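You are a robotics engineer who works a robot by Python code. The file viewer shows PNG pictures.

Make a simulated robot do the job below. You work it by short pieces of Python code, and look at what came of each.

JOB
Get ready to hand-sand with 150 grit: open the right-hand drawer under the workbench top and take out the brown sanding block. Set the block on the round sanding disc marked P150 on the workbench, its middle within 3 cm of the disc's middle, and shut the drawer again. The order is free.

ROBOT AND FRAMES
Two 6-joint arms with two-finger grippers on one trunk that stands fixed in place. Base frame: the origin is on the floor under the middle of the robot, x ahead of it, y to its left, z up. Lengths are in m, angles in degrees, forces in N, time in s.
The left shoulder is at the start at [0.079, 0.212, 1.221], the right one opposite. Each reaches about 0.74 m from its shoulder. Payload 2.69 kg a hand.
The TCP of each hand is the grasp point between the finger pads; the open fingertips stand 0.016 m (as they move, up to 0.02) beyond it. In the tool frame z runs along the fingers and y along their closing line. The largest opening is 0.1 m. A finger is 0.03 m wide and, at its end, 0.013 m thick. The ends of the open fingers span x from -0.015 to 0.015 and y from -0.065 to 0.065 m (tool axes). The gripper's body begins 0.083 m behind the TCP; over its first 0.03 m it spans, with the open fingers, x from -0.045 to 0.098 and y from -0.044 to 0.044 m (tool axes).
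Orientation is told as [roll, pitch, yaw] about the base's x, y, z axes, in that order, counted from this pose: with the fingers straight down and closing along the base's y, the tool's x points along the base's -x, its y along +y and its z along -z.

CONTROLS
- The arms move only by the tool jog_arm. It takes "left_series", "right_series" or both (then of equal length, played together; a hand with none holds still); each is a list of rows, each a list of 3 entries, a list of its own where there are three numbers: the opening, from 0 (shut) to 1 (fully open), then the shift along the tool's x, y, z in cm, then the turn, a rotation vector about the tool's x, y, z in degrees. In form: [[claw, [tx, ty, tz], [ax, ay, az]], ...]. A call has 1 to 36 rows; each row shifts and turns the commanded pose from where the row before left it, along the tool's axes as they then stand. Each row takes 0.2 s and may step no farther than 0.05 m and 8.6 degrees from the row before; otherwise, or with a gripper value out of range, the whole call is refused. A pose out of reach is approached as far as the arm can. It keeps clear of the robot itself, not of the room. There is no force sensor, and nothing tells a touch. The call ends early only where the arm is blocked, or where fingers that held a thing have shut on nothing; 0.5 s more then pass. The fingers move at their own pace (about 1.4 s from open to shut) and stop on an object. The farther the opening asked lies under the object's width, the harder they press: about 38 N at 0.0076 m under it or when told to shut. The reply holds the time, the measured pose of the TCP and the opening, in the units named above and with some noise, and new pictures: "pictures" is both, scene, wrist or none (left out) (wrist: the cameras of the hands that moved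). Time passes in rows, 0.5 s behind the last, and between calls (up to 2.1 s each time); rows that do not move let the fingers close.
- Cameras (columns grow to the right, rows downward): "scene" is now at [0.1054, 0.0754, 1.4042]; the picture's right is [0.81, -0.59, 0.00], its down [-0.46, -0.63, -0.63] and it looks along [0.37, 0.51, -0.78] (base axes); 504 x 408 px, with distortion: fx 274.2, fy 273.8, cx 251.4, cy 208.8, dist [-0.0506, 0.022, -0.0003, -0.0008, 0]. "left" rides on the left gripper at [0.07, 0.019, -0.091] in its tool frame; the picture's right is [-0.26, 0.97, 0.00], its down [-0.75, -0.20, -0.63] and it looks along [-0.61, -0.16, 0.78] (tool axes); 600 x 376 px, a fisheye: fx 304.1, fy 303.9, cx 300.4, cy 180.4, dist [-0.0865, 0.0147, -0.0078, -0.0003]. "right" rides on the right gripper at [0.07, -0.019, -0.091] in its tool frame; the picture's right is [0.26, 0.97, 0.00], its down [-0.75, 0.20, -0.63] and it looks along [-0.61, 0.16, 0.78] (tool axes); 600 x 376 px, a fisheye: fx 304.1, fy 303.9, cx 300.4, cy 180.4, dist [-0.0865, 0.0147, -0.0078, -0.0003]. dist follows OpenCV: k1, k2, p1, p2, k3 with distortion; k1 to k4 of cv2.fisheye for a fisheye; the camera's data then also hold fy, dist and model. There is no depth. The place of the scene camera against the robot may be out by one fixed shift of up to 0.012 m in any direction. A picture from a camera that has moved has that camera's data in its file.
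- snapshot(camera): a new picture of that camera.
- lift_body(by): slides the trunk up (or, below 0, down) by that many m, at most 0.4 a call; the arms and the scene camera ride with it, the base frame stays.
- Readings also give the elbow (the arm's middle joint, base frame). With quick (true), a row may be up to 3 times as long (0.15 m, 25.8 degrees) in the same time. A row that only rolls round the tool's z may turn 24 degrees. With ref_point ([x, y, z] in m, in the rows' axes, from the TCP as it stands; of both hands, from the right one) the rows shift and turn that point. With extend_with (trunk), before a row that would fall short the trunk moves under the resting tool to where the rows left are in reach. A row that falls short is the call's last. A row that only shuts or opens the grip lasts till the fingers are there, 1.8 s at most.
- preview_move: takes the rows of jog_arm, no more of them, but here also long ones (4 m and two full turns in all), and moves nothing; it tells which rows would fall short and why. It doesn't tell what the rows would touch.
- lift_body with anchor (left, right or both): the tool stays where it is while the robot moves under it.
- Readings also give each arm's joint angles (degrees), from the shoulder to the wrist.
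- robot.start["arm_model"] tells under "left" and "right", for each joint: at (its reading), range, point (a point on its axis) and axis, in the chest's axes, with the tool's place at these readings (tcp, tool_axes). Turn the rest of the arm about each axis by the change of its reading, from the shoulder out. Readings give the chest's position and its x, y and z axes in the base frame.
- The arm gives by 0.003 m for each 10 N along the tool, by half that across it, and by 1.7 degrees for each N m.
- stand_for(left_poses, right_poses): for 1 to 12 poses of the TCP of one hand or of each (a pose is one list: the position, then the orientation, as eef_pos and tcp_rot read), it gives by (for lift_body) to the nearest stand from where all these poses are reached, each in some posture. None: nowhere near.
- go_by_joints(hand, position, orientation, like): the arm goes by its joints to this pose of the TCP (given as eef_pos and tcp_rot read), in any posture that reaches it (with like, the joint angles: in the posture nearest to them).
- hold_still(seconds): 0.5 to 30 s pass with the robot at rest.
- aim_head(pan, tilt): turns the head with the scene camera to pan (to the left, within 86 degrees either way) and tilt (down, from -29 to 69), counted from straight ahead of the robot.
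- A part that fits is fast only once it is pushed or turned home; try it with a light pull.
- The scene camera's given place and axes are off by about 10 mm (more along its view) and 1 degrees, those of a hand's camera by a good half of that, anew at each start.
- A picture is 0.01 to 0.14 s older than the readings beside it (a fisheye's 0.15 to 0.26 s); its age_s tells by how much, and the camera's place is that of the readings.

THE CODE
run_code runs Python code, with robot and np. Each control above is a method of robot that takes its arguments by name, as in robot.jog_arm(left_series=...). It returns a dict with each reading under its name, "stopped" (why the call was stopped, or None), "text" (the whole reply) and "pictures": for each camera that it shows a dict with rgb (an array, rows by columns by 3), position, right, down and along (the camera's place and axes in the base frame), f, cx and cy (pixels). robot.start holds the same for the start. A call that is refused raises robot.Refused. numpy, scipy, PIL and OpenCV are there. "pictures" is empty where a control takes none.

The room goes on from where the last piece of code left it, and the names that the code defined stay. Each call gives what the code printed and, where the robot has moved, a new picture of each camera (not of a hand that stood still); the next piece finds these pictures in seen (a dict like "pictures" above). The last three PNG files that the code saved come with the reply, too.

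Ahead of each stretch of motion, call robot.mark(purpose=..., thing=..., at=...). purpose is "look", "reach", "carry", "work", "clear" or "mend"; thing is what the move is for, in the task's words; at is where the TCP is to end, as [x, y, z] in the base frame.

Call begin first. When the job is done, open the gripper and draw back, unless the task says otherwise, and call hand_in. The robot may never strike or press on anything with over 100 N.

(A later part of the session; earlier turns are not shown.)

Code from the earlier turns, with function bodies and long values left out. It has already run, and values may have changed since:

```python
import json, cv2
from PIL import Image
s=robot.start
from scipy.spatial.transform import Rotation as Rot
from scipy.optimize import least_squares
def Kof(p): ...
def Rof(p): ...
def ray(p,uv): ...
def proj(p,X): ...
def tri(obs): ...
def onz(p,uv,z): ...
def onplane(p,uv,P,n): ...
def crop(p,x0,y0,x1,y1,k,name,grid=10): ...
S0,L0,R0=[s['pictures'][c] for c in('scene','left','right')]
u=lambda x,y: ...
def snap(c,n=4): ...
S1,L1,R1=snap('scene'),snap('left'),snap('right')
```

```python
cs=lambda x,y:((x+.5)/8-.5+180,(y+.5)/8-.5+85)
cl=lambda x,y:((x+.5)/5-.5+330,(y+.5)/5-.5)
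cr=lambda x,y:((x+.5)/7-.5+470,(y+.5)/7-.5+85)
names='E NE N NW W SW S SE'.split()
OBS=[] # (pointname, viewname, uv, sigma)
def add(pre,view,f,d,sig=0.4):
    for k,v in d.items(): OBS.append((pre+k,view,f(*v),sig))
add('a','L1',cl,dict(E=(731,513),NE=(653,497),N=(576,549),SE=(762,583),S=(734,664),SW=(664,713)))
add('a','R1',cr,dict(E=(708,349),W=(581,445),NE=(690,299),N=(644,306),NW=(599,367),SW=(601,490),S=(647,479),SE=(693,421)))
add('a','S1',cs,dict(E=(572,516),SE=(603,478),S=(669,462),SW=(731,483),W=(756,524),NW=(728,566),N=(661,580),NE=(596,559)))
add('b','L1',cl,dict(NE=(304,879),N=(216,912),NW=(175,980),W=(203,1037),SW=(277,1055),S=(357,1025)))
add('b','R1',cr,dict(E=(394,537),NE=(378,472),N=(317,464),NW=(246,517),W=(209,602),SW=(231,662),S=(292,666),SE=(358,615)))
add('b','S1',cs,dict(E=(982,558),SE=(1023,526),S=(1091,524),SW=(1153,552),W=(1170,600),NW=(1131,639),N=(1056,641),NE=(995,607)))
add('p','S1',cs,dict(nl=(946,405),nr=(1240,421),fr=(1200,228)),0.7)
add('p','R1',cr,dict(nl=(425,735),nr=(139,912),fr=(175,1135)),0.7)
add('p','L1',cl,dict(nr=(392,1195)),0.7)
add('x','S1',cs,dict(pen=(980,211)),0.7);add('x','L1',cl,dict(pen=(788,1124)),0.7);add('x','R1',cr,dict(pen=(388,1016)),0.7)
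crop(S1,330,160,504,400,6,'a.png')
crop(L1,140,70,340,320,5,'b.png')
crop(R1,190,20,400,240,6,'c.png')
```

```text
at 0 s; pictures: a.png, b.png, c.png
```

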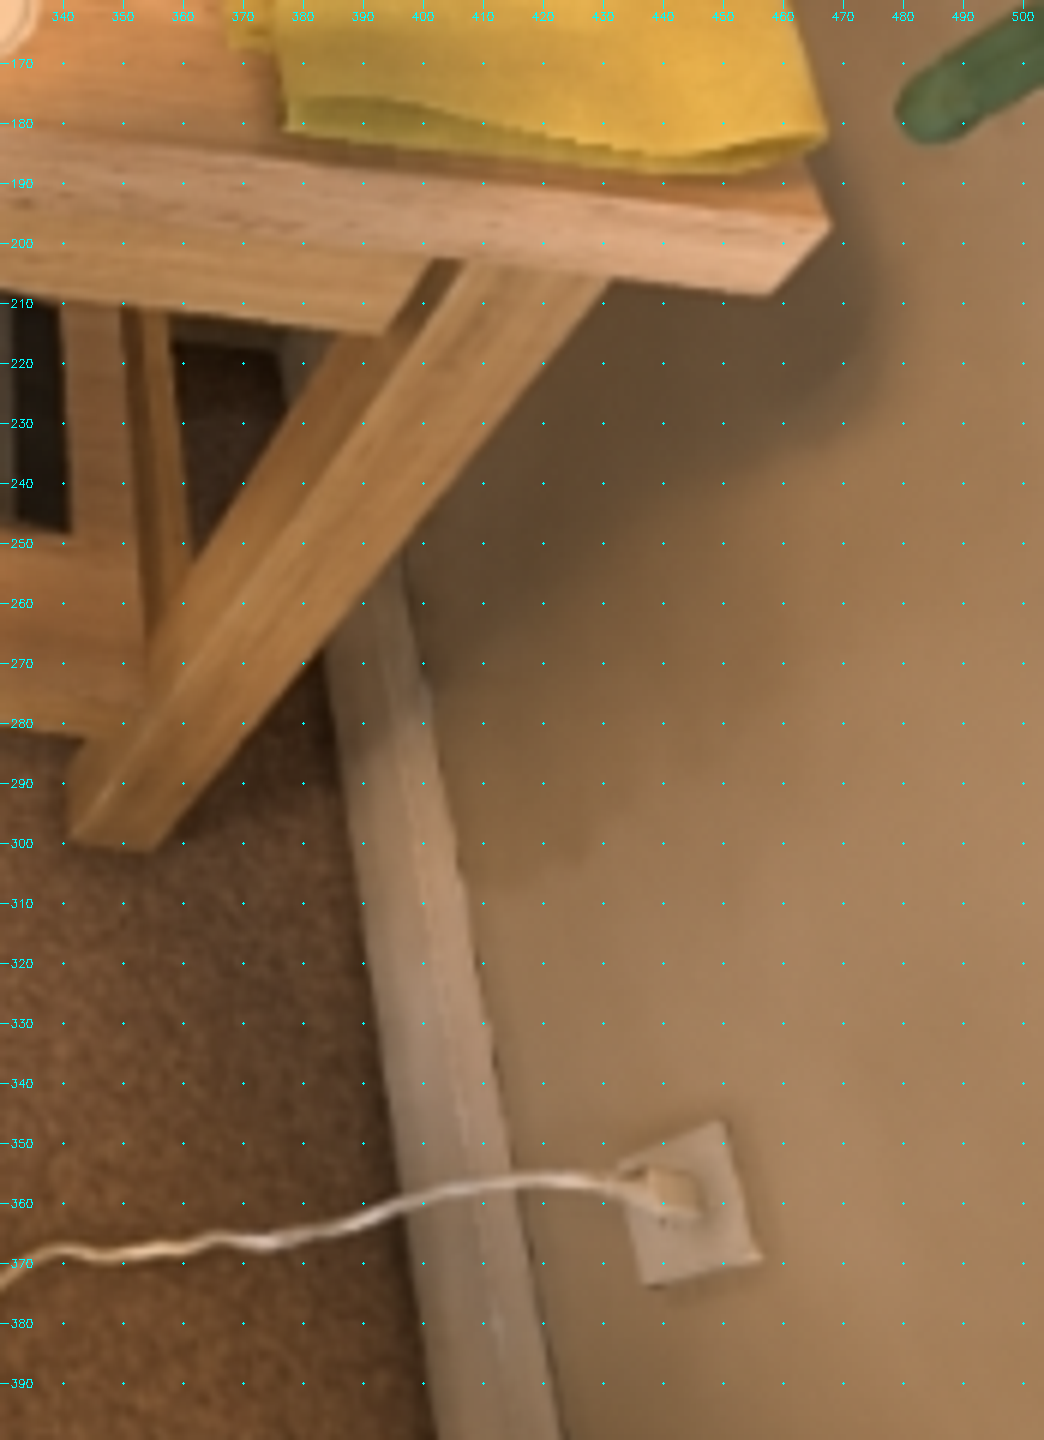

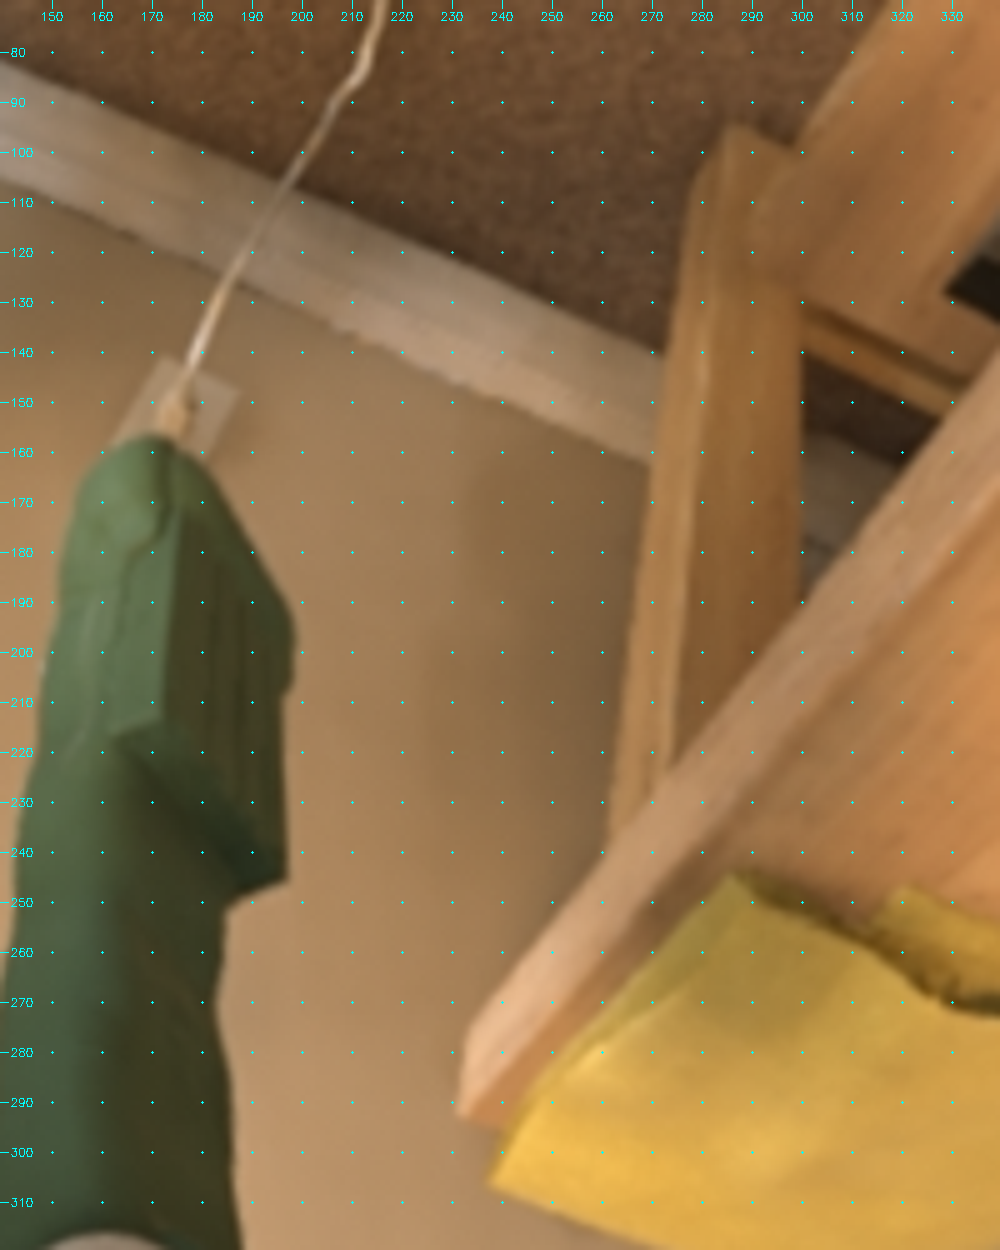

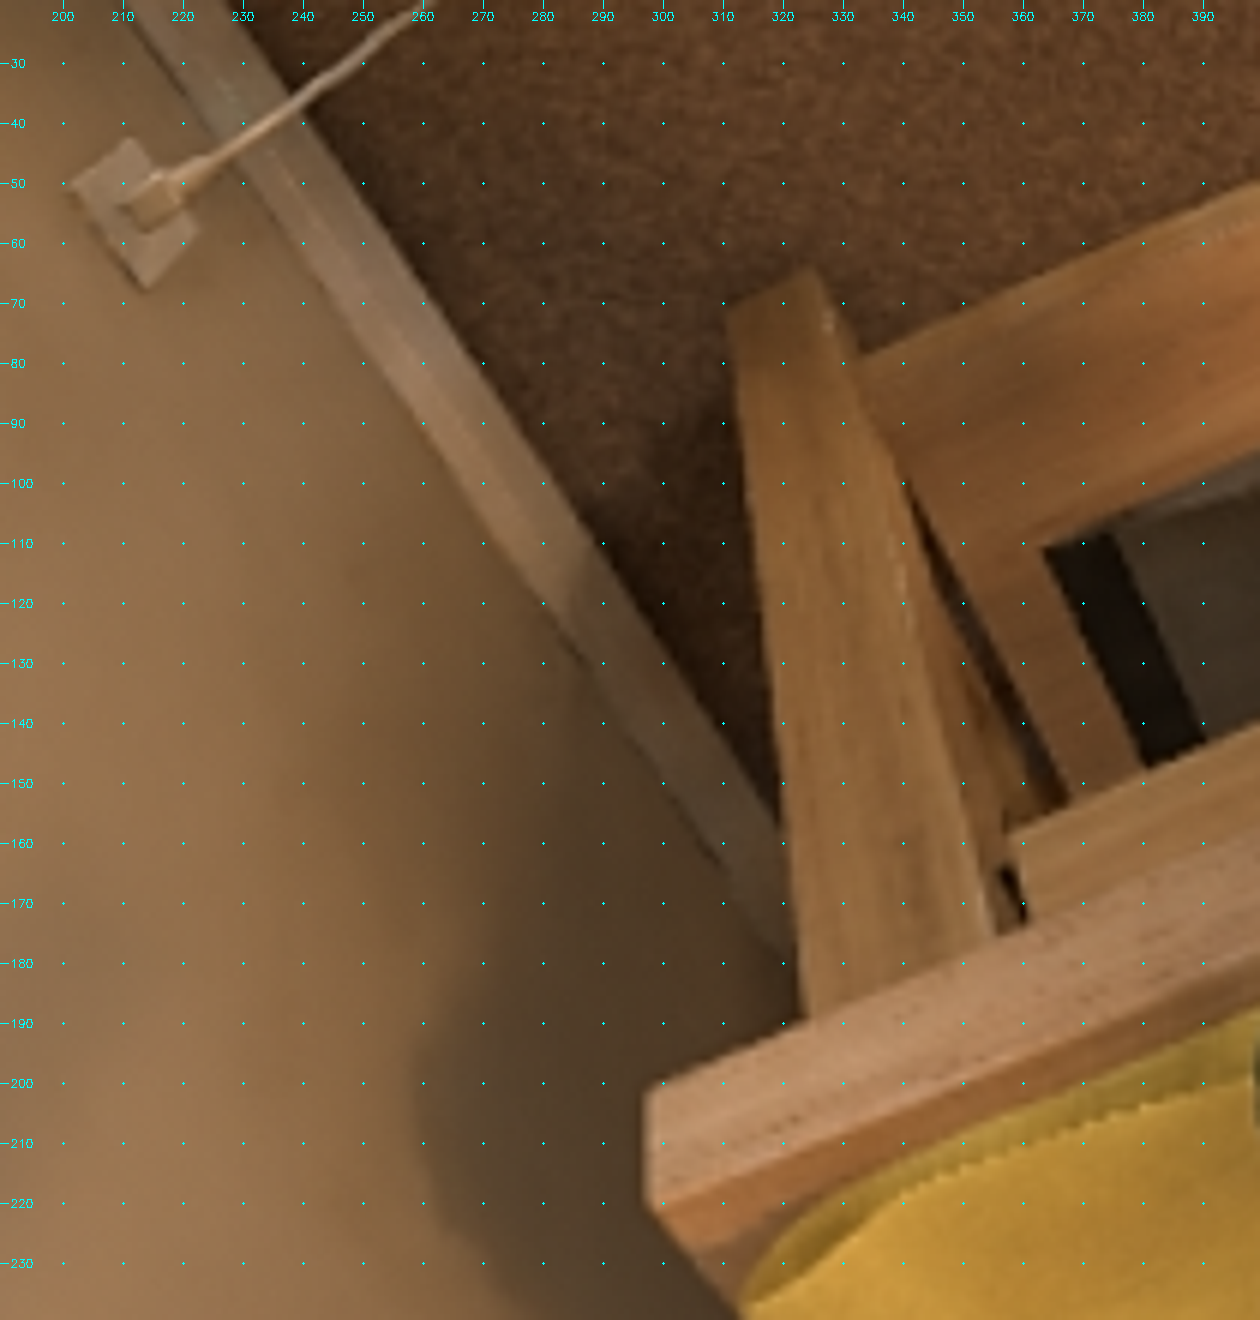

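```python
def mk(k,x0,y0): return lambda x,y:((x+.5)/k-.5+x0,(y+.5)/k-.5+y0)
add('x','S1',mk(6,330,160),dict(ct=(832,224),cb=(770,296),dbr=(383,335),pan=(72,535),s1=(722,1121),s2=(762,1260),s3=(645,1285),s4=(616,1162)),0.7)
add('f','S1',mk(6,330,160),dict(l=(70,842),r=(153,851)),0.8)
add('x','L1',mk(5,140,70),dict(ct=(458,1113),cb=(467,1034),pan=(943,291),s3=(165,355),s4=(238,389)),0.7)
add('f','L1',mk(5,140,70),dict(l=(733,121),r=(695,180)),1.0)
add('x','R1',mk(6,190,20),dict(ct=(644,1205),cb=(644,1094),dbr=(1008,835),pan=(1041,548),s1=(147,289),s2=(72,183),s3=(129,138),s4=(199,230)),0.7)
add('f','R1',mk(6,190,20),dict(l=(812,266),r=(725,312)),0.8)
VIEWS={'S1':(S1,'scene'),'L1':(L1,'left'),'R1':(R1,'right')}
def corr(p,e):
    q=dict(p); R=Rof(p); U,_,Vt=np.linalg.svd(R); R=U@Vt
    q['position']=p['position']+R@e[:3]; R2=R@Rot.from_rotvec(e[3:]).as_matrix()
    q['right'],q['down'],q['along']=R2.T; return q
FIX=[('S1',np.array([0.3692,0.3907+0.057,1.0956-0.013]),cs(560,352),1.5),('S1',np.array([0.3692,0.3907-0.057,1.0956-0.013]),cs(872,598),1.5),
     ('S1',np.array([0.5331,0.0415+0.057,1.1422-0.012]),mk(6,330,160)(925,100),2.5)]
def bundle(verbose=True):
    global CE,PT,ZT
    pts=sorted({o[0] for o in OBS}); pts=[n for n in pts if sum(o[0]==n for o in OBS)>1]
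    X0=np.array([tri([(VIEWS[o[1]][0],o[2]) for o in OBS if o[0]==n])[0] for n in pts])
    cams=['scene','left','right']; idx={n:i for i,n in enumerate(pts)}
    sg={'scene':[.007,.007,.01]+[np.radians(.7)]*3,'left':[.0035,.0035,.005]+[np.radians(.4)]*3}; sg['right']=sg['left']
    byv={v:[o for o in OBS if o[1]==v and o[0] in idx] for v in VIEWS}
    def res(x,det=False):
        E={c:x[6*i:6*i+6] for i,c in enumerate(cams)}; zt=x[18]; X=x[19:].reshape(-1,3); r=[]
        for v,(p,c) in VIEWS.items():
            q=corr(p,E[c]); os_=byv[v]
            if os_:
                d=(proj(q,X[[idx[o[0]] for o in os_]])-np.array([o[2] for o in os_]))
                if det: print(v,'rms',np.sqrt((d**2).mean()).round(2),[(o[0],dd.round(1)) for o,dd in zip(os_,d) if np.abs(dd).max()>1.3])
                r+=list((d/np.array([o[3] for o in os_])[:,None]).ravel())
            for f in FIX:
                if f[0]==v:
                    d=proj(q,f[1])[0]-f[2]; r+=list(d/f[3])
                    if det: print('fix',d)
        for c in cams: r+=list(E[c]/sg[c])
        for n in pts:
            if n[0] in 'abp': r.append((X[idx[n],2]-zt)/0.001)
            if n[0]=='f': r.append(X[idx[n],2]/0.004)
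        return np.array(r)
    o=least_squares(res,np.r_[np.zeros(18),0.88,X0.ravel()],loss='soft_l1',x_scale=0.01)
    res(o.x,verbose)
    CE={c:o.x[6*i:6*i+6] for i,c in enumerate(cams)}; ZT=o.x[18]; PT=dict(zip(pts,o.x[19:].reshape(-1,3)))
    for c in cams: print(c,CE[c][:3],np.degrees(CE[c][3:]))
    print('zt',ZT, 'sd',np.sqrt(np.linalg.inv(o.jac.T@o.jac)[18,18]))
bundle()
for n in PT:
    if n[0] in 'xf': print(n,PT[n])
D150=np.mean([PT['a'+n] for n in names],0);D220=np.mean([PT['b'+n] for n in names],0);print(D150,D220)
Sc,Lc,Rc=corr(S1,CE['scene']),corr(L1,CE['left']),corr(R1,CE['right'])
print('radius',[np.linalg.norm(onz(Lc,cl(*q),ZT)-D150) for q in[(680,390),(843,565),(620,803)]],[np.linalg.norm(onz(Rc,cr(*q),ZT)-D150) for q in[(683,205),(518,460),(585,574),(757,300)]])
ed=[onz(Sc,cs(*q),ZT) for q in[(0,640),(500,690),(1000,740),(1350,773)]]+[onz(Lc,cl(*q),ZT) for q in[(700,20),(400,400),(150,745)]]+[onz(Rc,cr(*q),ZT) for q in[(825,10),(400,232)]]
print(np.array(ed))
```

```text
S1 rms 0.15 []
fix [-0.3466 -0.526 ]
fix [-1.0155 -0.3377]
fix [1.2593 0.9549]
L1 rms 0.17 []
R1 rms 0.17 []
scene [-0.0019  0.0058  0.0017] [-0.0938 -0.1838  0.0242]
left [ 0.001   0.0004 -0.0061] [-0.9736  0.0834  0.2419]
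right [ 0.0004  0.0007 -0.0024] [ 0.3515  0.0727 -0.0136]
zt 0.887649966605929 sd 0.003376567880077152
fl [ 0.7839  0.2173 -0.0001]
fr [ 0.834   0.1685 -0.0003]
xcb [0.8171 0.1118 0.8384]
xct [0.8191 0.1126 0.8821]
xdbr [0.7761 0.232  0.7146]
xpan [0.8521 0.3648 0.2481]
xpen [0.7358 0.6506 0.89  ]
xs1 [ 0.7618 -0.1565  0.4039]
xs2 [ 0.7109 -0.2045  0.4081]
xs3 [ 0.7177 -0.2058  0.284 ]
xs4 [ 0.7625 -0.1566  0.2895]
[0.5024 0.5679 0.8877] [0.6    0.4556 0.8877]
radius [np.float64(0.06192208385459063), np.float64(0.06257244884751102), np.float64(0.06233147679664793)] [np.float64(0.062451676145480084), np.float64(0.06307220845110391), np.float64(0.06296908719719528), np.float64(0.06265656795933994)]
[[0.2777 0.6538 0.8876]
 [0.4027 0.5299 0.8876]
 [0.5225 0.4121 0.8876]
 [0.6053 0.3326 0.8876]
 [0.3465 0.5887 0.8876]
 [0.4337 0.4984 0.8876]
 [0.5136 0.4262 0.8876]
 [0.3587 0.5762 0.8876]
 [0.5073 0.4211 0.8876]]
at 0 s; pictures: none, as the robot has not moved
```

```python
th=np.radians(45); N=np.array([np.cos(th),np.sin(th),0]); A=np.array([np.sin(th),-np.cos(th),0]); Z=np.array([0,0,1.])
BM=np.stack([A,N,Z],1)
B=lambda X:np.array(X)@BM
W=lambda a,d,z:BM@np.array([a,d,z])
print('disc',B(D150),'edge',B(np.array(ed))[:,1])
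for n in PT:
    if n[0] in 'xf': print(n,B(PT[n]))
s14=mk(14,260,170); r14=mk(14,450,75)
for nm,a_,b_ in[('earL',(312,333),(812,407)),('earR',(768,390),(312,640))]:
    X,e=tri([(Sc,s14(*a_)),(Rc,r14(*b_))]);print(nm,B(X),e, B(onplane(Sc,s14(*a_),N*0.709,N)),B(onplane(Rc,r14(*b_),N*0.709,N)))
X,e=tri([(Sc,u(600,574)),(Rc,u(1697,200))]);print('dbl',B(X),e)
for z in(0.755,0.76,0.765):
    print(z);print(np.array([B(onz(Sc,s14(*q),z)) for q in[(345,365),(400,410),(480,435),(580,444),(680,430),(735,395)]]))
    print(np.array([B(onz(Rc,r14(*q),z)) for q in[(350,600),(400,480),(520,385),(660,342),(740,360),(790,405)]]))
print('shoulders',B([0.079,0.212,1.221]),B([0.079,-0.212,1.221]),'tcps',B(s['left_eef_pos']),B(s['right_eef_pos']))
crop(S1,270,180,330,210,20,'a.png',5)
crop(R1,462,92,522,128,20,'b.png',5)
```

```text
disc [-0.0463  0.7568  0.8877] edge [0.6586 0.6594 0.6609 0.6632 0.6613 0.6591 0.6645 0.661  0.6565]
fl [ 0.4006  0.7079 -0.0001]
fr [ 0.4706  0.7088 -0.0003]
xcb [0.4987 0.6569 0.8384]
xct [0.4996 0.6588 0.8821]
xdbr [0.3847 0.7128 0.7146]
xpan [0.3446 0.8605 0.2481]
xpen [0.0602 0.9804 0.89  ]
xs1 [0.6494 0.428  0.4039]
xs2 [0.6473 0.3581 0.4081]
xs3 [0.653 0.362 0.284]
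xs4 [0.6499 0.4285 0.2895]
earL [0.024  0.7121 0.7588] [0.0002, 0.0002] [0.024  0.709  0.7618] [0.0265 0.709  0.7631]
earR [0.1259 0.711  0.7588] [0.0007, 0.0007] [0.1257 0.709  0.76  ] [0.127  0.709  0.7624]
dbl [-0.2505  0.7172  0.719 ] [0.0, 0.0]
0.755
[[0.0322 0.7067 0.755 ]
 [0.0454 0.6951 0.755 ]
 [0.0634 0.6905 0.755 ]
 [0.0855 0.6912 0.755 ]
 [0.1073 0.6987 0.755 ]
 [0.1193 0.7109 0.755 ]]
[[0.116  0.7111 0.755 ]
 [0.1028 0.6953 0.755 ]
 [0.0778 0.6889 0.755 ]
 [0.0499 0.6924 0.755 ]
 [0.0348 0.7015 0.755 ]
 [0.0261 0.7131 0.755 ]]
0.76
[[0.0321 0.7022 0.76  ]
 [0.0452 0.6907 0.76  ]
 [0.0631 0.6861 0.76  ]
 [0.085  0.6868 0.76  ]
 [0.1066 0.6942 0.76  ]
 [0.1185 0.7064 0.76  ]]
[[0.1181 0.7072 0.76  ]
 [0.1049 0.6916 0.76  ]
 [0.0802 0.6853 0.76  ]
 [0.0526 0.6888 0.76  ]
 [0.0377 0.6978 0.76  ]
 [0.0291 0.7093 0.76  ]]
0.765
[[0.032  0.6977 0.765 ]
 [0.045  0.6863 0.765 ]
 [0.0627 0.6817 0.765 ]
 [0.0844 0.6824 0.765 ]
 [0.1059 0.6897 0.765 ]
 [0.1177 0.7018 0.765 ]]
[[0.1201 0.7034 0.765 ]
 [0.1071 0.688  0.765 ]
 [0.0826 0.6817 0.765 ]
 [0.0554 0.6851 0.765 ]
 [0.0405 0.6941 0.765 ]
 [0.032  0.7054 0.765 ]]
shoulders [-0.094   0.2058  1.221 ] [ 0.2058 -0.094   1.221 ] tcps [-0.0152  0.5373  1.0956] [0.3476 0.4063 1.1422]
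at 0 s; pictures: a.png, b.png
```

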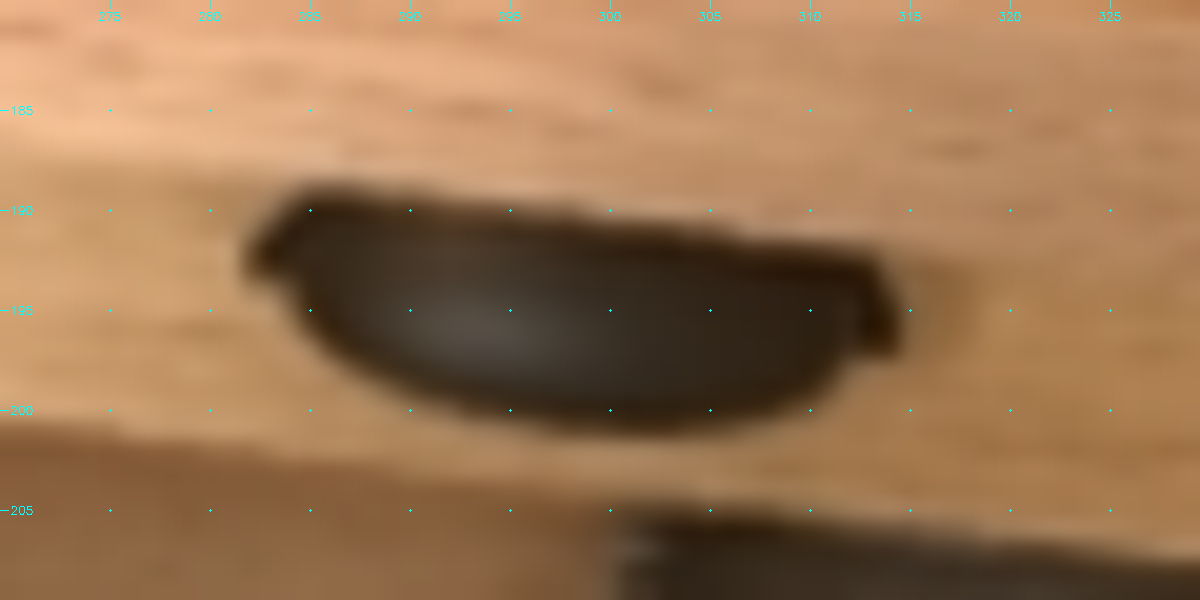

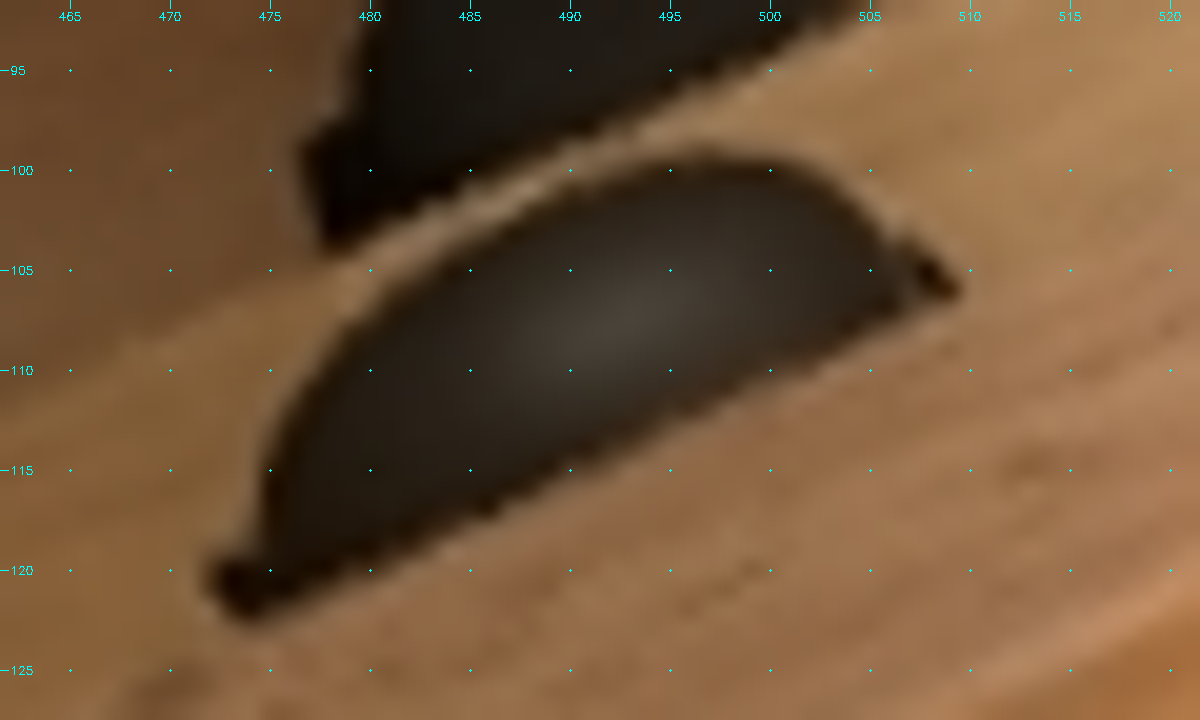

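```python
AM=s['arm_model']['left']
Q0=np.array(AM['at']);LIM=np.array(AM['range']);JP=np.array(AM['point']);JA=np.array(AM['axis'])
RT0=np.array(AM['tool_axes']).T; U_,_,V_=np.linalg.svd(RT0);RT0=U_@V_
ACT=[0,1,3,4,5,6]
def fk(q,cz,pts=False):
    R=np.eye(3);t=np.zeros(3);P=[]
    for i in range(7):
        P.append(R@JP[i]+t+[0,0.0008,cz])
        if i==2: continue
        Ri=Rot.from_rotvec(JA[i]/np.linalg.norm(JA[i])*np.radians(q[i]-Q0[i])).as_matrix()
        t=R@(JP[i]-Ri@JP[i])+t;R=R@Ri
    p=R@np.array(AM['tcp'])+t+[0,0.0008,cz]
    return (p,R@RT0,np.array(P)) if pts else (p,R@RT0)
def ik(p,R,cz,q0):
    def f(x):
        q=np.zeros(7);q[ACT]=x;pp,RR=fk(q,cz)
        return np.r_[pp-p,0.2*Rot.from_matrix(RR@R.T).as_rotvec()]
    o=least_squares(f,np.clip(np.array(q0)[ACT],LIM[ACT,0]+.01,LIM[ACT,1]-.01),bounds=(LIM[ACT,0],LIM[ACT,1]),x_scale=50,max_nfev=60)
    q=np.zeros(7);q[ACT]=o.x;return q,np.linalg.norm(o.fun)
def ikall(p,R,cz,n=14):
    rng=np.random.default_rng(0);out=[]
    for _ in range(n):
        q,e=ik(p,R,cz,rng.uniform(LIM[:,0],LIM[:,1]))
        if e<1e-3 and not any(np.abs(q-o).max()<2 for o in out): out.append(q)
    return out
RD=np.diag([-1.,1,-1])
def rpy2R(r): return Rot.from_euler('xyz',r,degrees=True).as_matrix()@RD
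def R2rpy(R): return Rot.from_matrix(R@RD).as_euler('xyz',degrees=True)
def Rpull(up,yaw=0,sg=1):
    n=Rot.from_euler('z',yaw,degrees=True).apply(N);u_=np.radians(up)
    z=n*np.cos(u_)+Z*np.sin(u_);y=sg*(Z*np.cos(u_)-n*np.sin(u_));return np.stack([np.cross(y,z),y,z],1)
np.set_printoptions(precision=4,suppress=True,linewidth=160)
for cz in(1.08,1.0):
  for sg in(1,-1):
    print('cz',cz,'sg',sg,'cam side a',B(Rpull(12,0,sg)[:,0]))
    for d in(0.694,0.55,0.42):
        print(d,[q.round(0) for q in ikall(W(0.075,d,0.772),Rpull(12,0,sg),cz,8)])
```

```text
cz 1.08 sg 1 cam side a [-1.  0.  0.]
0.694 [array([  17.,   17.,    0.,   44., -115.,  -53.,   49.])]
0.55 [array([  -5.,    1.,    0.,   75., -122.,  -53.,   37.])]
0.42 [array([ -25.,  -18.,    0.,   88., -148.,  -53.,   47.])]
cz 1.08 sg -1 cam side a [ 1. -0.  0.]
0.694 [array([  17.,   17.,    0.,   44., -115.,  -53., -131.])]
0.55 [array([  -5.,    1.,    0.,   75., -122.,  -53., -143.])]
0.42 [array([ -25.,  -18.,    0.,   88., -148.,  -53., -133.])]
cz 1.0 sg 1 cam side a [-1.  0.  0.]
0.694 [array([ 11.,  20.,   0.,  97., 110.,  49., 168.]), array([ 13.,  18.,   0.,  68., -97., -46.,  25.])]
0.55 [array([ -9.,  -7.,   0., 122.,  93.,  38., 158.]), array([  -7.,   -2.,    0.,   94., -111.,  -45.,   15.])]
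0.42 []
cz 1.0 sg -1 cam side a [ 1. -0.  0.]
0.694 [array([  13.,   18.,    0.,   68.,  -97.,  -46., -155.])]
0.55 [array([  -7.,   -2.,    0.,   94., -111.,  -45., -165.])]
0.42 []
at 0 s; pictures: none, as the robot has not moved
```

```python
def rect(p,O,U,V,ur,vr,res,name,step=0.01):
    us=np.arange(ur[0],ur[1],res);vs=np.arange(vr[1],vr[0],-res)
    uu,vv=np.meshgrid(us,vs);X=O+uu.reshape(-1,1)*U+vv.reshape(-1,1)*V
    uv=proj(p,X).reshape(len(vs),len(us),2).astype(np.float32)
    a=cv2.remap(p['rgb'],uv[...,0],uv[...,1],cv2.INTER_CUBIC)
    gu=np.arange(np.ceil(ur[0]/step),ur[1]/step)*step;gv=np.arange(np.ceil(vr[0]/step),vr[1]/step)*step
    for g in gu:
        x=int(round((g-ur[0])/res));cv2.putText(a,'%g'%round(g*100,1),(x-8,14),0,0.4,(0,255,255),1)
        for h in gv: cv2.circle(a,(x,int(round((vr[1]-h)/res))),1,(0,255,255),-1)
    for h in gv: cv2.putText(a,'%g'%round(h*100,1),(2,int(round((vr[1]-h)/res))+4),0,0.4,(0,255,255),1)
    if name: Image.fromarray(a).save(name)
    return a
RL=rpy2R(s['left_tcp_rot']);PL=np.array(s['left_eef_pos'])
rect(Lc,PL+RL[:,0]*0.014,RL[:,1],RL[:,2],(-0.09,0.09),(-0.11,0.04),0.0002,'a.png')
RR_=rpy2R(s['right_tcp_rot']);PR=np.array(s['right_eef_pos'])
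rect(Rc,PR+RR_[:,0]*0.014,RR_[:,1],RR_[:,2],(-0.09,0.09),(-0.11,0.04),0.0002,'b.png')
crop(S1,190,0,320,170,7,'c.png',0)
```

```text
at 0 s; pictures: a.png, b.png, c.png
```

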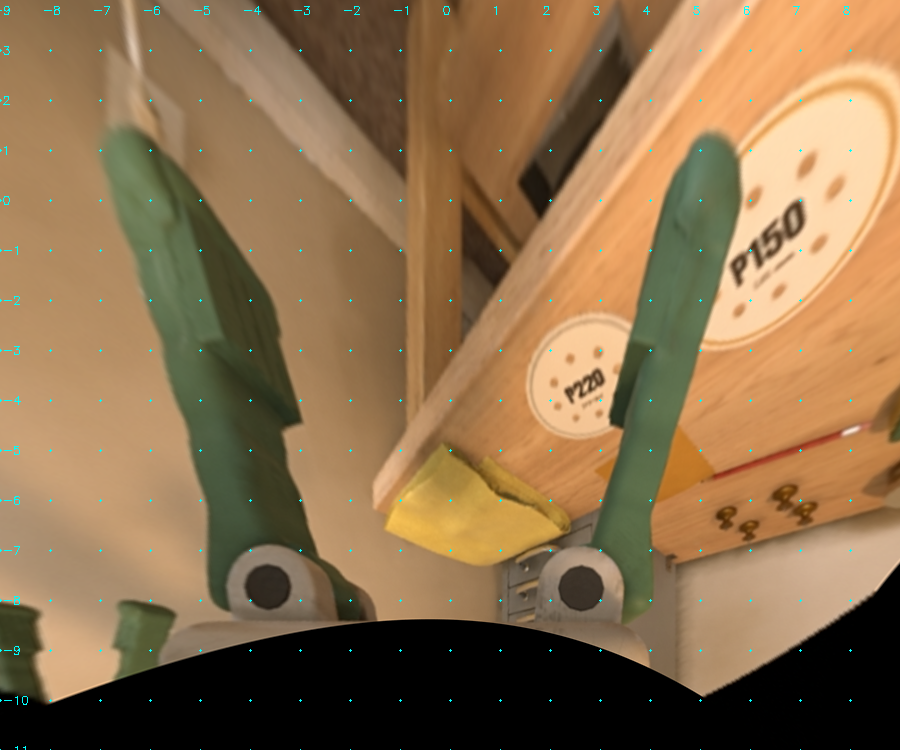

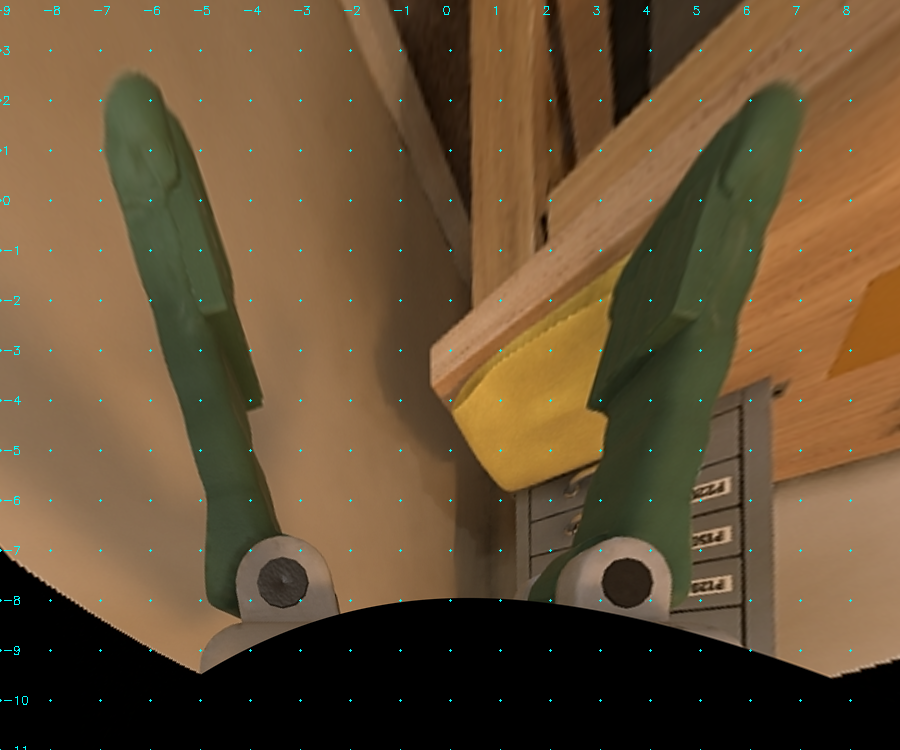

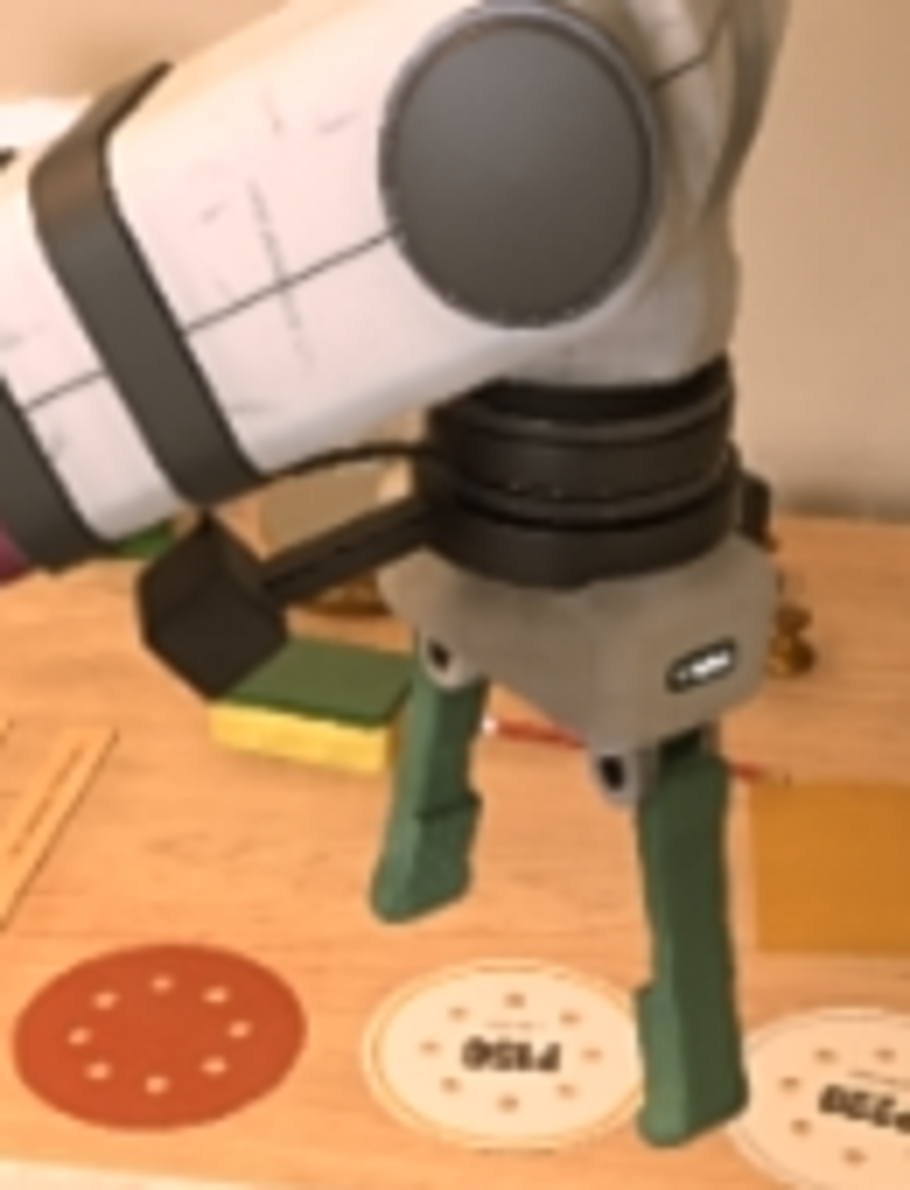

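```python
def two(p,b1,b2,k,name):
    crop(p,*b1,k,'t1.png');crop(p,*b2,k,'t2.png')
    Image.fromarray(np.hstack([np.array(Image.open('t1.png')),np.array(Image.open('t2.png'))])).save(name)
    import os;os.remove('t1.png');os.remove('t2.png')
two(L1,(120,85,220,376),(380,85,480,376),5,'a.png')
two(R1,(100,85,200,376),(380,85,480,376),5,'b.png')
```

```text
at 0 s; pictures: a.png, b.png
```

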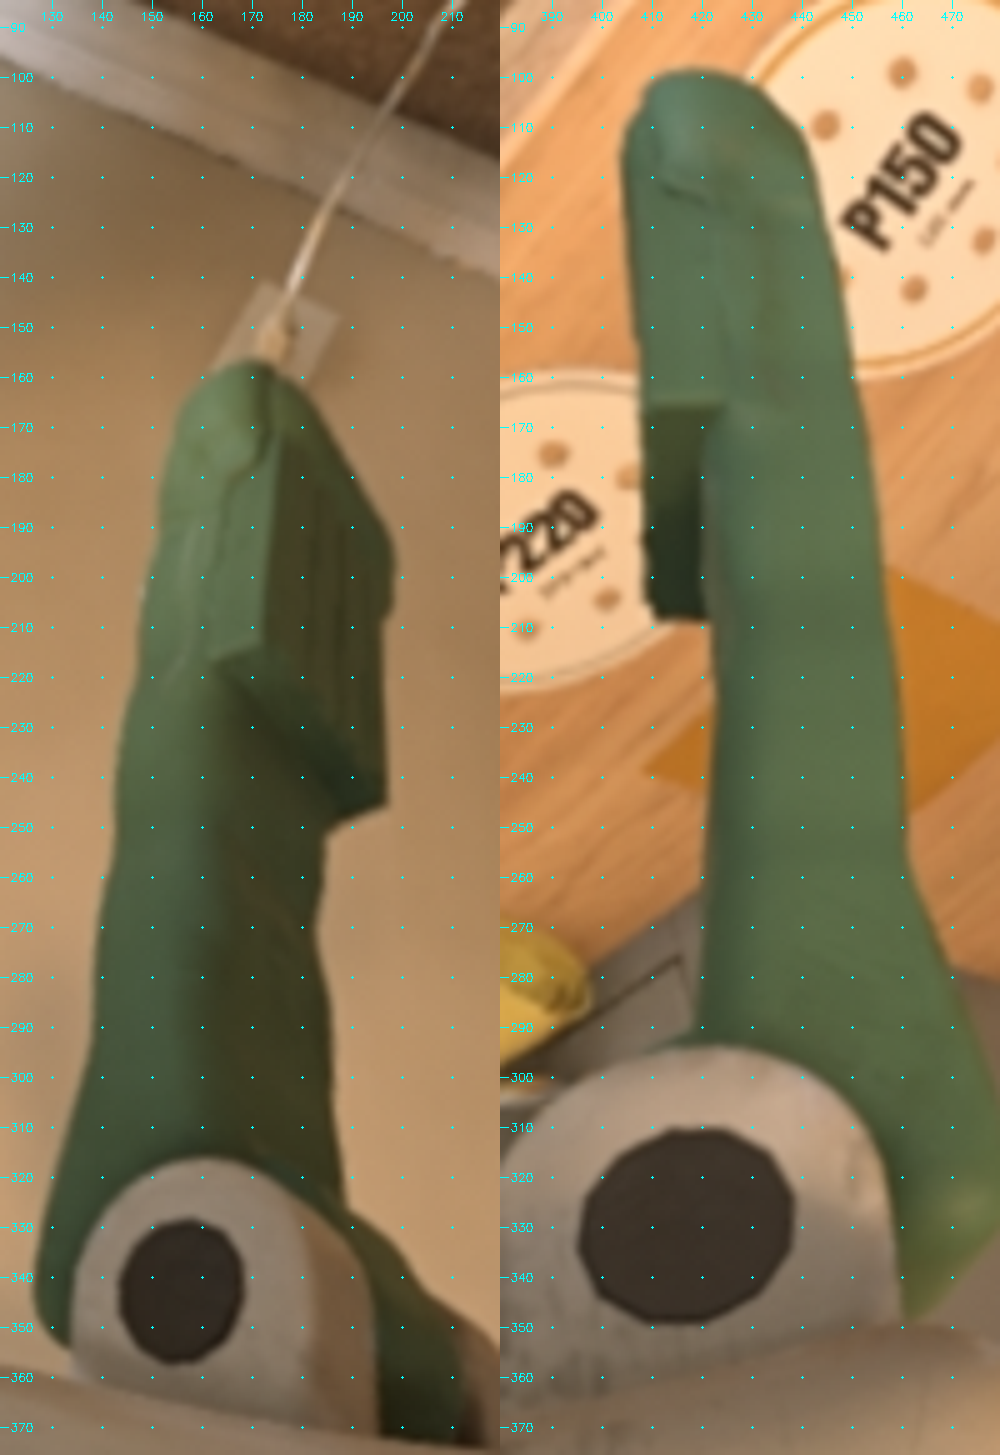

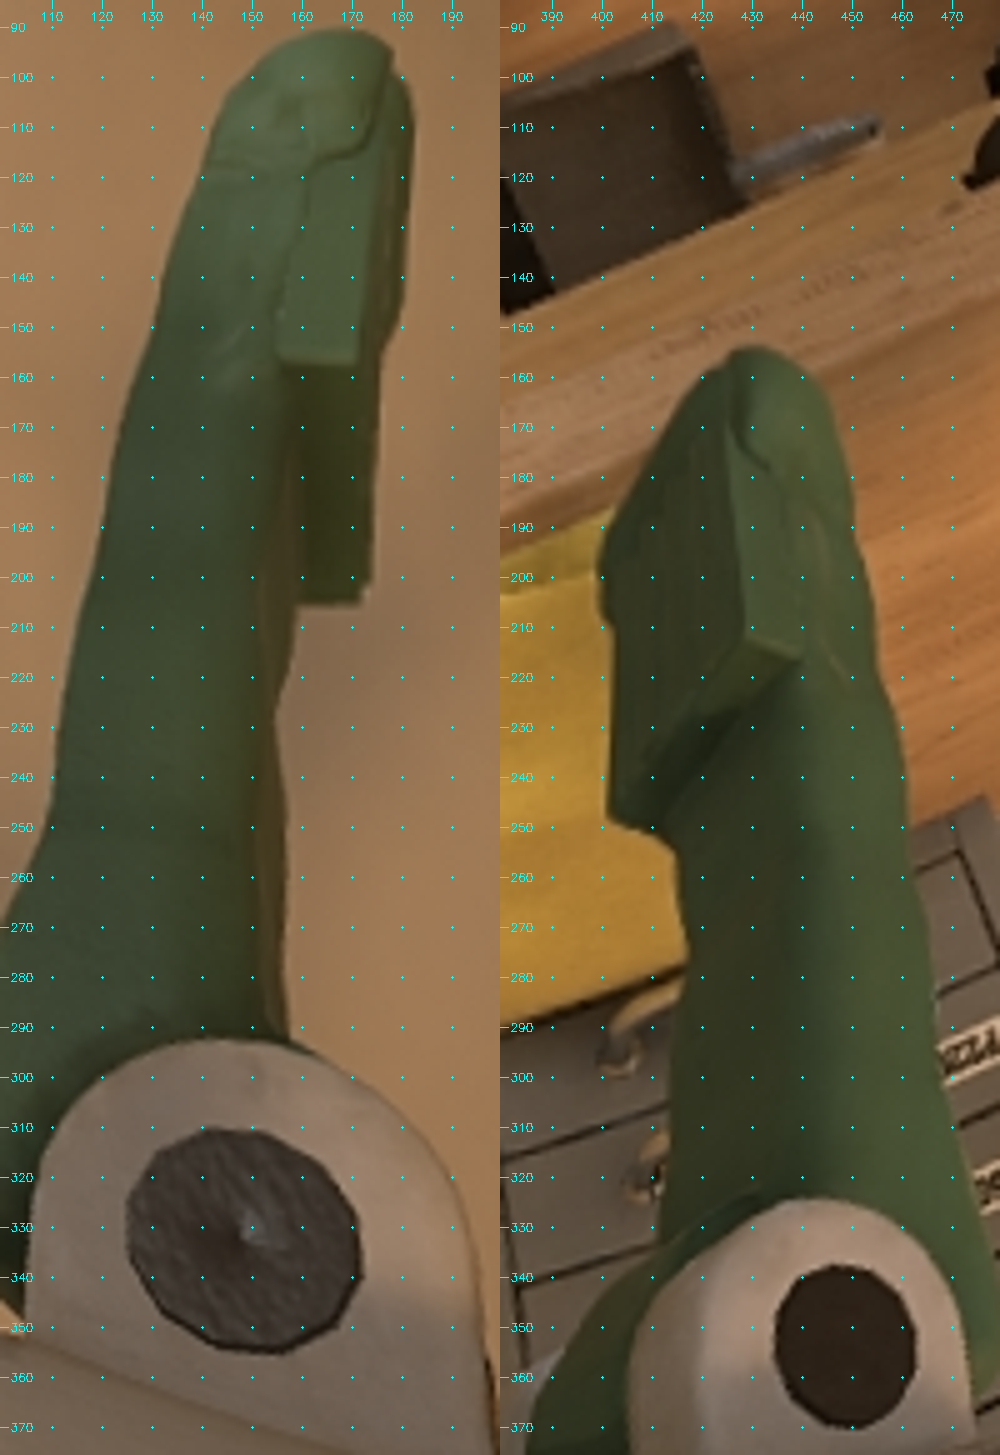

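```python
l1,l2,r1,r2=mk(5,120,85),mk(5,280,85),mk(5,100,85),mk(5,280,85)
FING={'L1':(PL,RL,[('piv',1,-1,l1(182,1291)),('piv',1,1,l2(686,1226)),('pad',1,-1,l1(262,644)),('pad',-1,-1,l1(388,805)),('pad',1,1,l2(641,404)),('pad',-1,1,l2(654,621)),('tip',1,-1,l1(252,358)),('tip',1,1,l2(692,68))]),
      'R1':(PR,RR_,[('piv',1,-1,r1(244,1241)),('piv',1,1,r2(845,1346)),('pad',1,-1,r1(357,363)),('pad',-1,-1,r1(362,605)),('pad',1,1,r2(746,640)),('pad',-1,1,r2(606,818)),('tip',1,-1,r1(335,29)),('tip',1,1,r2(752,346))])}
EXTRA=[]
def bundle(verbose=True):
    global CE,PT,ZT,FG
    pts=sorted({o[0] for o in OBS}); pts=[n for n in pts if sum(o[0]==n for o in OBS)>1]
    X0=np.array([tri([(VIEWS[o[1]][0],o[2]) for o in OBS if o[0]==n])[0] for n in pts])
    cams=['scene','left','right']; idx={n:i for i,n in enumerate(pts)}
    sg={'scene':[.007,.007,.01]+[np.radians(.7)]*3,'left':[.0035,.0035,.005]+[np.radians(.5)]*3}; sg['right']=sg['left']
    byv={v:[o for o in OBS if o[1]==v and o[0] in idx] for v in VIEWS}
    def res(x,det=False):
        E={c:x[6*i:6*i+6] for i,c in enumerate(cams)}; zt=x[18]; F=dict(piv=x[19:22],pad=x[22:25],tip=x[25:28]);X=x[28:].reshape(-1,3); r=[]
        for v,(p,c) in VIEWS.items():
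            q=corr(p,E[c]); os_=byv[v]
            if os_:
                d=(proj(q,X[[idx[o[0]] for o in os_]])-np.array([o[2] for o in os_]))
                if det: print(v,'rms',np.sqrt((d**2).mean()).round(2),[(o[0],dd.round(1)) for o,dd in zip(os_,d) if np.abs(dd).max()>1.3])
                r+=list((d/np.array([o[3] for o in os_])[:,None]).ravel())
            for f in FIX:
                if f[0]==v:
                    d=proj(q,f[1])[0]-f[2]; r+=list(d/f[3])
                    if det: print('fix',d)
            if v in FING:
                P,R,fs=FING[v]
                d=proj(q,[P+R@(F[n]*[sx,sy,1]) for n,sx,sy,_ in fs])-np.array([f[3] for f in fs])
                r+=list((d/np.array([4 if f[0]=='tip' else 1.2 for f in fs])[:,None]).ravel())
                if det: print('fing',d.round(1).tolist())
        r+=list((F['tip']-[.0135,.059,.0135])/[.002,.002,.002])
        for c in cams: r+=list(E[c]/sg[c])
        for n in pts:
            if n[0] in 'abp': r.append((X[idx[n],2]-zt)/0.001)
            if n[0]=='f': r.append(X[idx[n],2]/0.004)
        return np.array(r)
    o=least_squares(res,np.r_[np.zeros(18),0.88,.014,.033,-.077,.014,.043,-.025,.0135,.059,.0135,X0.ravel()],loss='soft_l1',x_scale=0.01)
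    res(o.x,verbose)
    CE={c:o.x[6*i:6*i+6] for i,c in enumerate(cams)}; ZT=o.x[18]; FG=o.x[19:28].reshape(3,3); PT=dict(zip(pts,o.x[28:].reshape(-1,3)))
    for c in cams: print(c,CE[c][:3],np.degrees(CE[c][3:]))
    print('zt',ZT, 'sd',np.sqrt(np.linalg.inv(o.jac.T@o.jac)[18,18]),FG)
add('x','S1',s14,dict(eL=(312,333),eR=(768,390)),0.6);add('x','R1',r14,dict(eL=(812,407),eR=(312,640)),0.6)
add('x','S1',u,dict(dbl=(600,574)),0.8);add('x','R1',u,dict(dbl=(1697,200)),0.8)
bundle()
for n in PT:
    if n[0] in 'xf': print(n,B(PT[n]))
D150=np.mean([PT['a'+n] for n in names],0);print(D150,B(D150))
Sc,Lc,Rc=corr(S1,CE['scene']),corr(L1,CE['left']),corr(R1,CE['right'])
print('radius',[np.linalg.norm(onz(Lc,cl(*q),ZT)-D150) for q in[(680,390),(843,565),(620,803)]],[np.linalg.norm(onz(Rc,cr(*q),ZT)-D150) for q in[(683,205),(518,460),(585,574),(757,300)]])
```

```text
S1 rms 0.15 []
fix [ 0.1255 -0.0514]
fix [-0.7549  0.1306]
fix [1.4554 1.8649]
L1 rms 0.17 []
fing [[-0.2, 0.3], [-0.2, -0.3], [0.3, -0.3], [-0.0, 0.5], [1.3, 0.0], [-0.4, 0.0], [-2.5, 0.9], [-0.7, -0.4]]
R1 rms 0.17 []
fing [[-0.2, 0.1], [-0.2, -0.0], [0.1, 0.5], [-0.0, 0.2], [-0.6, -1.1], [0.7, -0.1], [2.3, 0.6], [2.5, 0.3]]
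scene [-0.0009  0.0066  0.0011] [ 0.0594 -0.3288 -0.1605]
left [ 0.0065 -0.0001 -0.0059] [-1.0381  0.1016  0.1207]
right [-0.001   0.0052  0.0025] [ 0.4468  0.354  -0.1661]
zt 0.8835023237140875 sd 0.002236312652414498 [[ 0.0119  0.0316 -0.0768]
 [ 0.0101  0.0425 -0.0241]
 [ 0.013   0.0586  0.0141]]
fl [ 0.3995  0.7128 -0.0002]
fr [ 0.4694  0.714  -0.0004]
xcb [0.5012 0.6638 0.8353]
xct [0.5022 0.6657 0.8792]
xdbl [-0.2545  0.7226  0.7145]
xdbr [0.3863 0.7204 0.7099]
xeL [0.0225 0.719  0.7538]
xeR [0.1254 0.7185 0.7538]
xpan [0.3438 0.8667 0.2449]
xpen [0.0581 0.9898 0.8865]
xs1 [0.6531 0.4346 0.3975]
xs2 [0.6519 0.3644 0.4008]
xs3 [0.6552 0.3677 0.2805]
xs4 [0.6516 0.4344 0.2863]
[0.5059 0.5751 0.8835] [-0.0489  0.7644  0.8835]
radius [np.float64(0.06269404969938182), np.float64(0.06328509060625204), np.float64(0.06308547574961373)] [np.float64(0.06306965600147622), np.float64(0.06386731218285503), np.float64(0.06363805990345045), np.float64(0.0636137356630394)]
at 0 s; pictures: none, as the robot has not moved
```

```python
import time
t0=time.time()
for cz in(1.10,1.05,1.0,0.92):
  for yaw in(0,-10,-20):
    out=[]
    for q0 in([11,20,0,97,110,49,-12],[13,18,0,68,-97,-46,25]):
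        sg=-1 if q0[4]>0 else 1
        q=np.array(q0,float);last=None;first=None
        for d in np.arange(0.70,0.35,-0.025):
            q,e=ik(W(0.074,d,0.768),Rpull(8,yaw,sg),cz,q)
            if e>1e-3:break
            last=(round(d,3),q.round(0))
            if first is None:first=q.round(0)
        print(cz,yaw,sg,first,last)
print(time.time()-t0)
def pose6(p,R): return [float(v) for v in np.r_[p,R2rpy(R)]]
for yaw in(0,-15):
  for sg in(1,-1):
    for dmin in(0.5,0.45,0.40):
        r=robot.stand_for(left_poses=[pose6(W(0.074,d,0.768),Rpull(8,yaw,sg)) for d in(0.70,0.6,dmin)])
        print(yaw,sg,dmin,r['text'])
```

```text
1.1 0 -1 [15. 14.  0. 71. 89. 46. 13.] (np.float64(0.5), array([-15., -19.,   0., 102.,  56.,  38.,  14.]))
1.1 0 1 [  18.   17.    0.   39. -114.  -51.   52.] (np.float64(0.4), array([ -28.,  -21.,    0.,   86., -150.,  -53.,   49.]))
1.1 -10 -1 [10. 17.  0. 76. 88. 36. 18.] (np.float64(0.475), array([-22., -23.,   0., 105.,  37.,  27.,  33.]))
1.1 -10 1 [  14.   21.    0.   45. -123.  -42.   61.] (np.float64(0.4), array([ -32.,  -16.,    0.,   92., -157.,  -44.,   59.]))
1.1 -20 -1 [ 8. 20.  0. 77. 80. 26. 30.] (np.float64(0.475), array([-24., -19.,   0., 104.,  22.,  22.,  52.]))
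1.1 -20 1 [  11.   27.    0.   48. -135.  -36.   77.] (np.float64(0.425), array([ -31.,   -6.,    0.,   95., -157.,  -35.,   66.]))
1.05 0 -1 [ 12.  18.   0.  87. 105.  47.  -4.] (np.float64(0.5), array([-18., -22.,   0., 117.,  68.,  30.,  -3.]))
1.05 0 1 [  14.   18.    0.   56. -102.  -46.   35.] (np.float64(0.425), array([ -29.,  -22.,    0.,   99., -146.,  -42.,   41.]))
1.05 -10 -1 [  7.  23.   0.  90. 109.  37.  -2.] (np.float64(0.5), array([-22., -15.,   0., 122.,  81.,  21.,  -7.]))
1.05 -10 1 [  10.   22.    0.   61. -108.  -37.   44.] (np.float64(0.4), array([ -38.,  -22.,    0.,  107., -163.,  -32.,   60.]))
1.05 -20 -1 [  4.  28.   0.  91. 110.  27.   4.] (np.float64(0.475), array([-29., -16.,   0., 126.,  74.,   8.,   3.]))
1.05 -20 1 [   7.   29.    0.   63. -120.  -28.   61.] (np.float64(0.425), array([ -34.,   -8.,    0.,  109., -156.,  -25.,   62.]))
1.0 0 -1 [ 11.  23.   0.  98. 118.  51. -16.] (np.float64(0.5), array([-19., -23.,   0., 129.,  89.,  27., -26.]))
1.0 0 1 [ 13.  18.   0.  69. -90. -45.  18.] (np.float64(0.45), array([ -26.,  -23.,    0.,  108., -137.,  -34.,   27.]))
1.0 -10 -1 [  7.  29.   0. 100. 125.  42. -15.] (np.float64(0.475), array([-28., -20.,   0., 135., 105.,  15., -34.]))
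1.0 -10 1 [  9.  23.   0.  73. -92. -34.  25.] (np.float64(0.425), array([ -36.,  -22.,    0.,  117., -153.,  -22.,   48.]))
1.0 -20 -1 [  4.  35.   0. 100. 130.  32. -10.] (np.float64(0.4), array([-46., -22.,   0., 134., 150.,  -9., -71.]))
1.0 -20 1 [   6.   30.    0.   74. -101.  -25.   41.] (np.float64(0.425), array([ -37.,  -11.,    0.,  120., -152.,  -15.,   55.]))
0.92 0 -1 [ 14.  32.   0. 110. 134.  61. -30.] (np.float64(0.5), array([-15., -19.,   0., 143., 117.,  35., -58.]))
0.92 0 1 [ 15.  19.   0.  85. -72. -47.  -7.] (np.float64(0.5), array([ -12.,  -21.,    0.,  117., -103.,  -32.,  -14.]))
0.92 -10 -1 [ 10.  39.   0. 112. 144.  53. -26.] (np.float64(0.525), array([-12.,   7.,   0., 144., 133.,  49., -52.]))
0.92 -10 1 [ 11.  24.   0.  89. -66. -38.  -6.] (np.float64(0.5), array([-15., -18.,   0., 122., -89., -22., -23.]))
0.92 -20 -1 [  6.  47.   0. 111. 150.  43. -20.] (np.float64(0.55), array([-10.,  29.,   0., 142., 144.,  53., -38.]))
0.92 -20 1 [  7.  30.   0.  91. -63. -27.  -0.] (np.float64(0.525), array([-13.,  -9.,   0., 124., -60., -21., -43.]))
1.7759571075439453
0 1 0.5 by: -0.6
0 1 0.45 by: -0.7
0 1 0.4 by: -0.7
0 -1 0.5 by: -0.6
0 -1 0.45 by: -0.7
0 -1 0.4 by: -0.7
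-15 1 0.5 by: -0.2
-15 1 0.45 by: -0.1
-15 1 0.4 by: None
-15 -1 0.5 by: -0.2
-15 -1 0.45 by: None
-15 -1 0.4 by: None
at 0 s; pictures: scene
```

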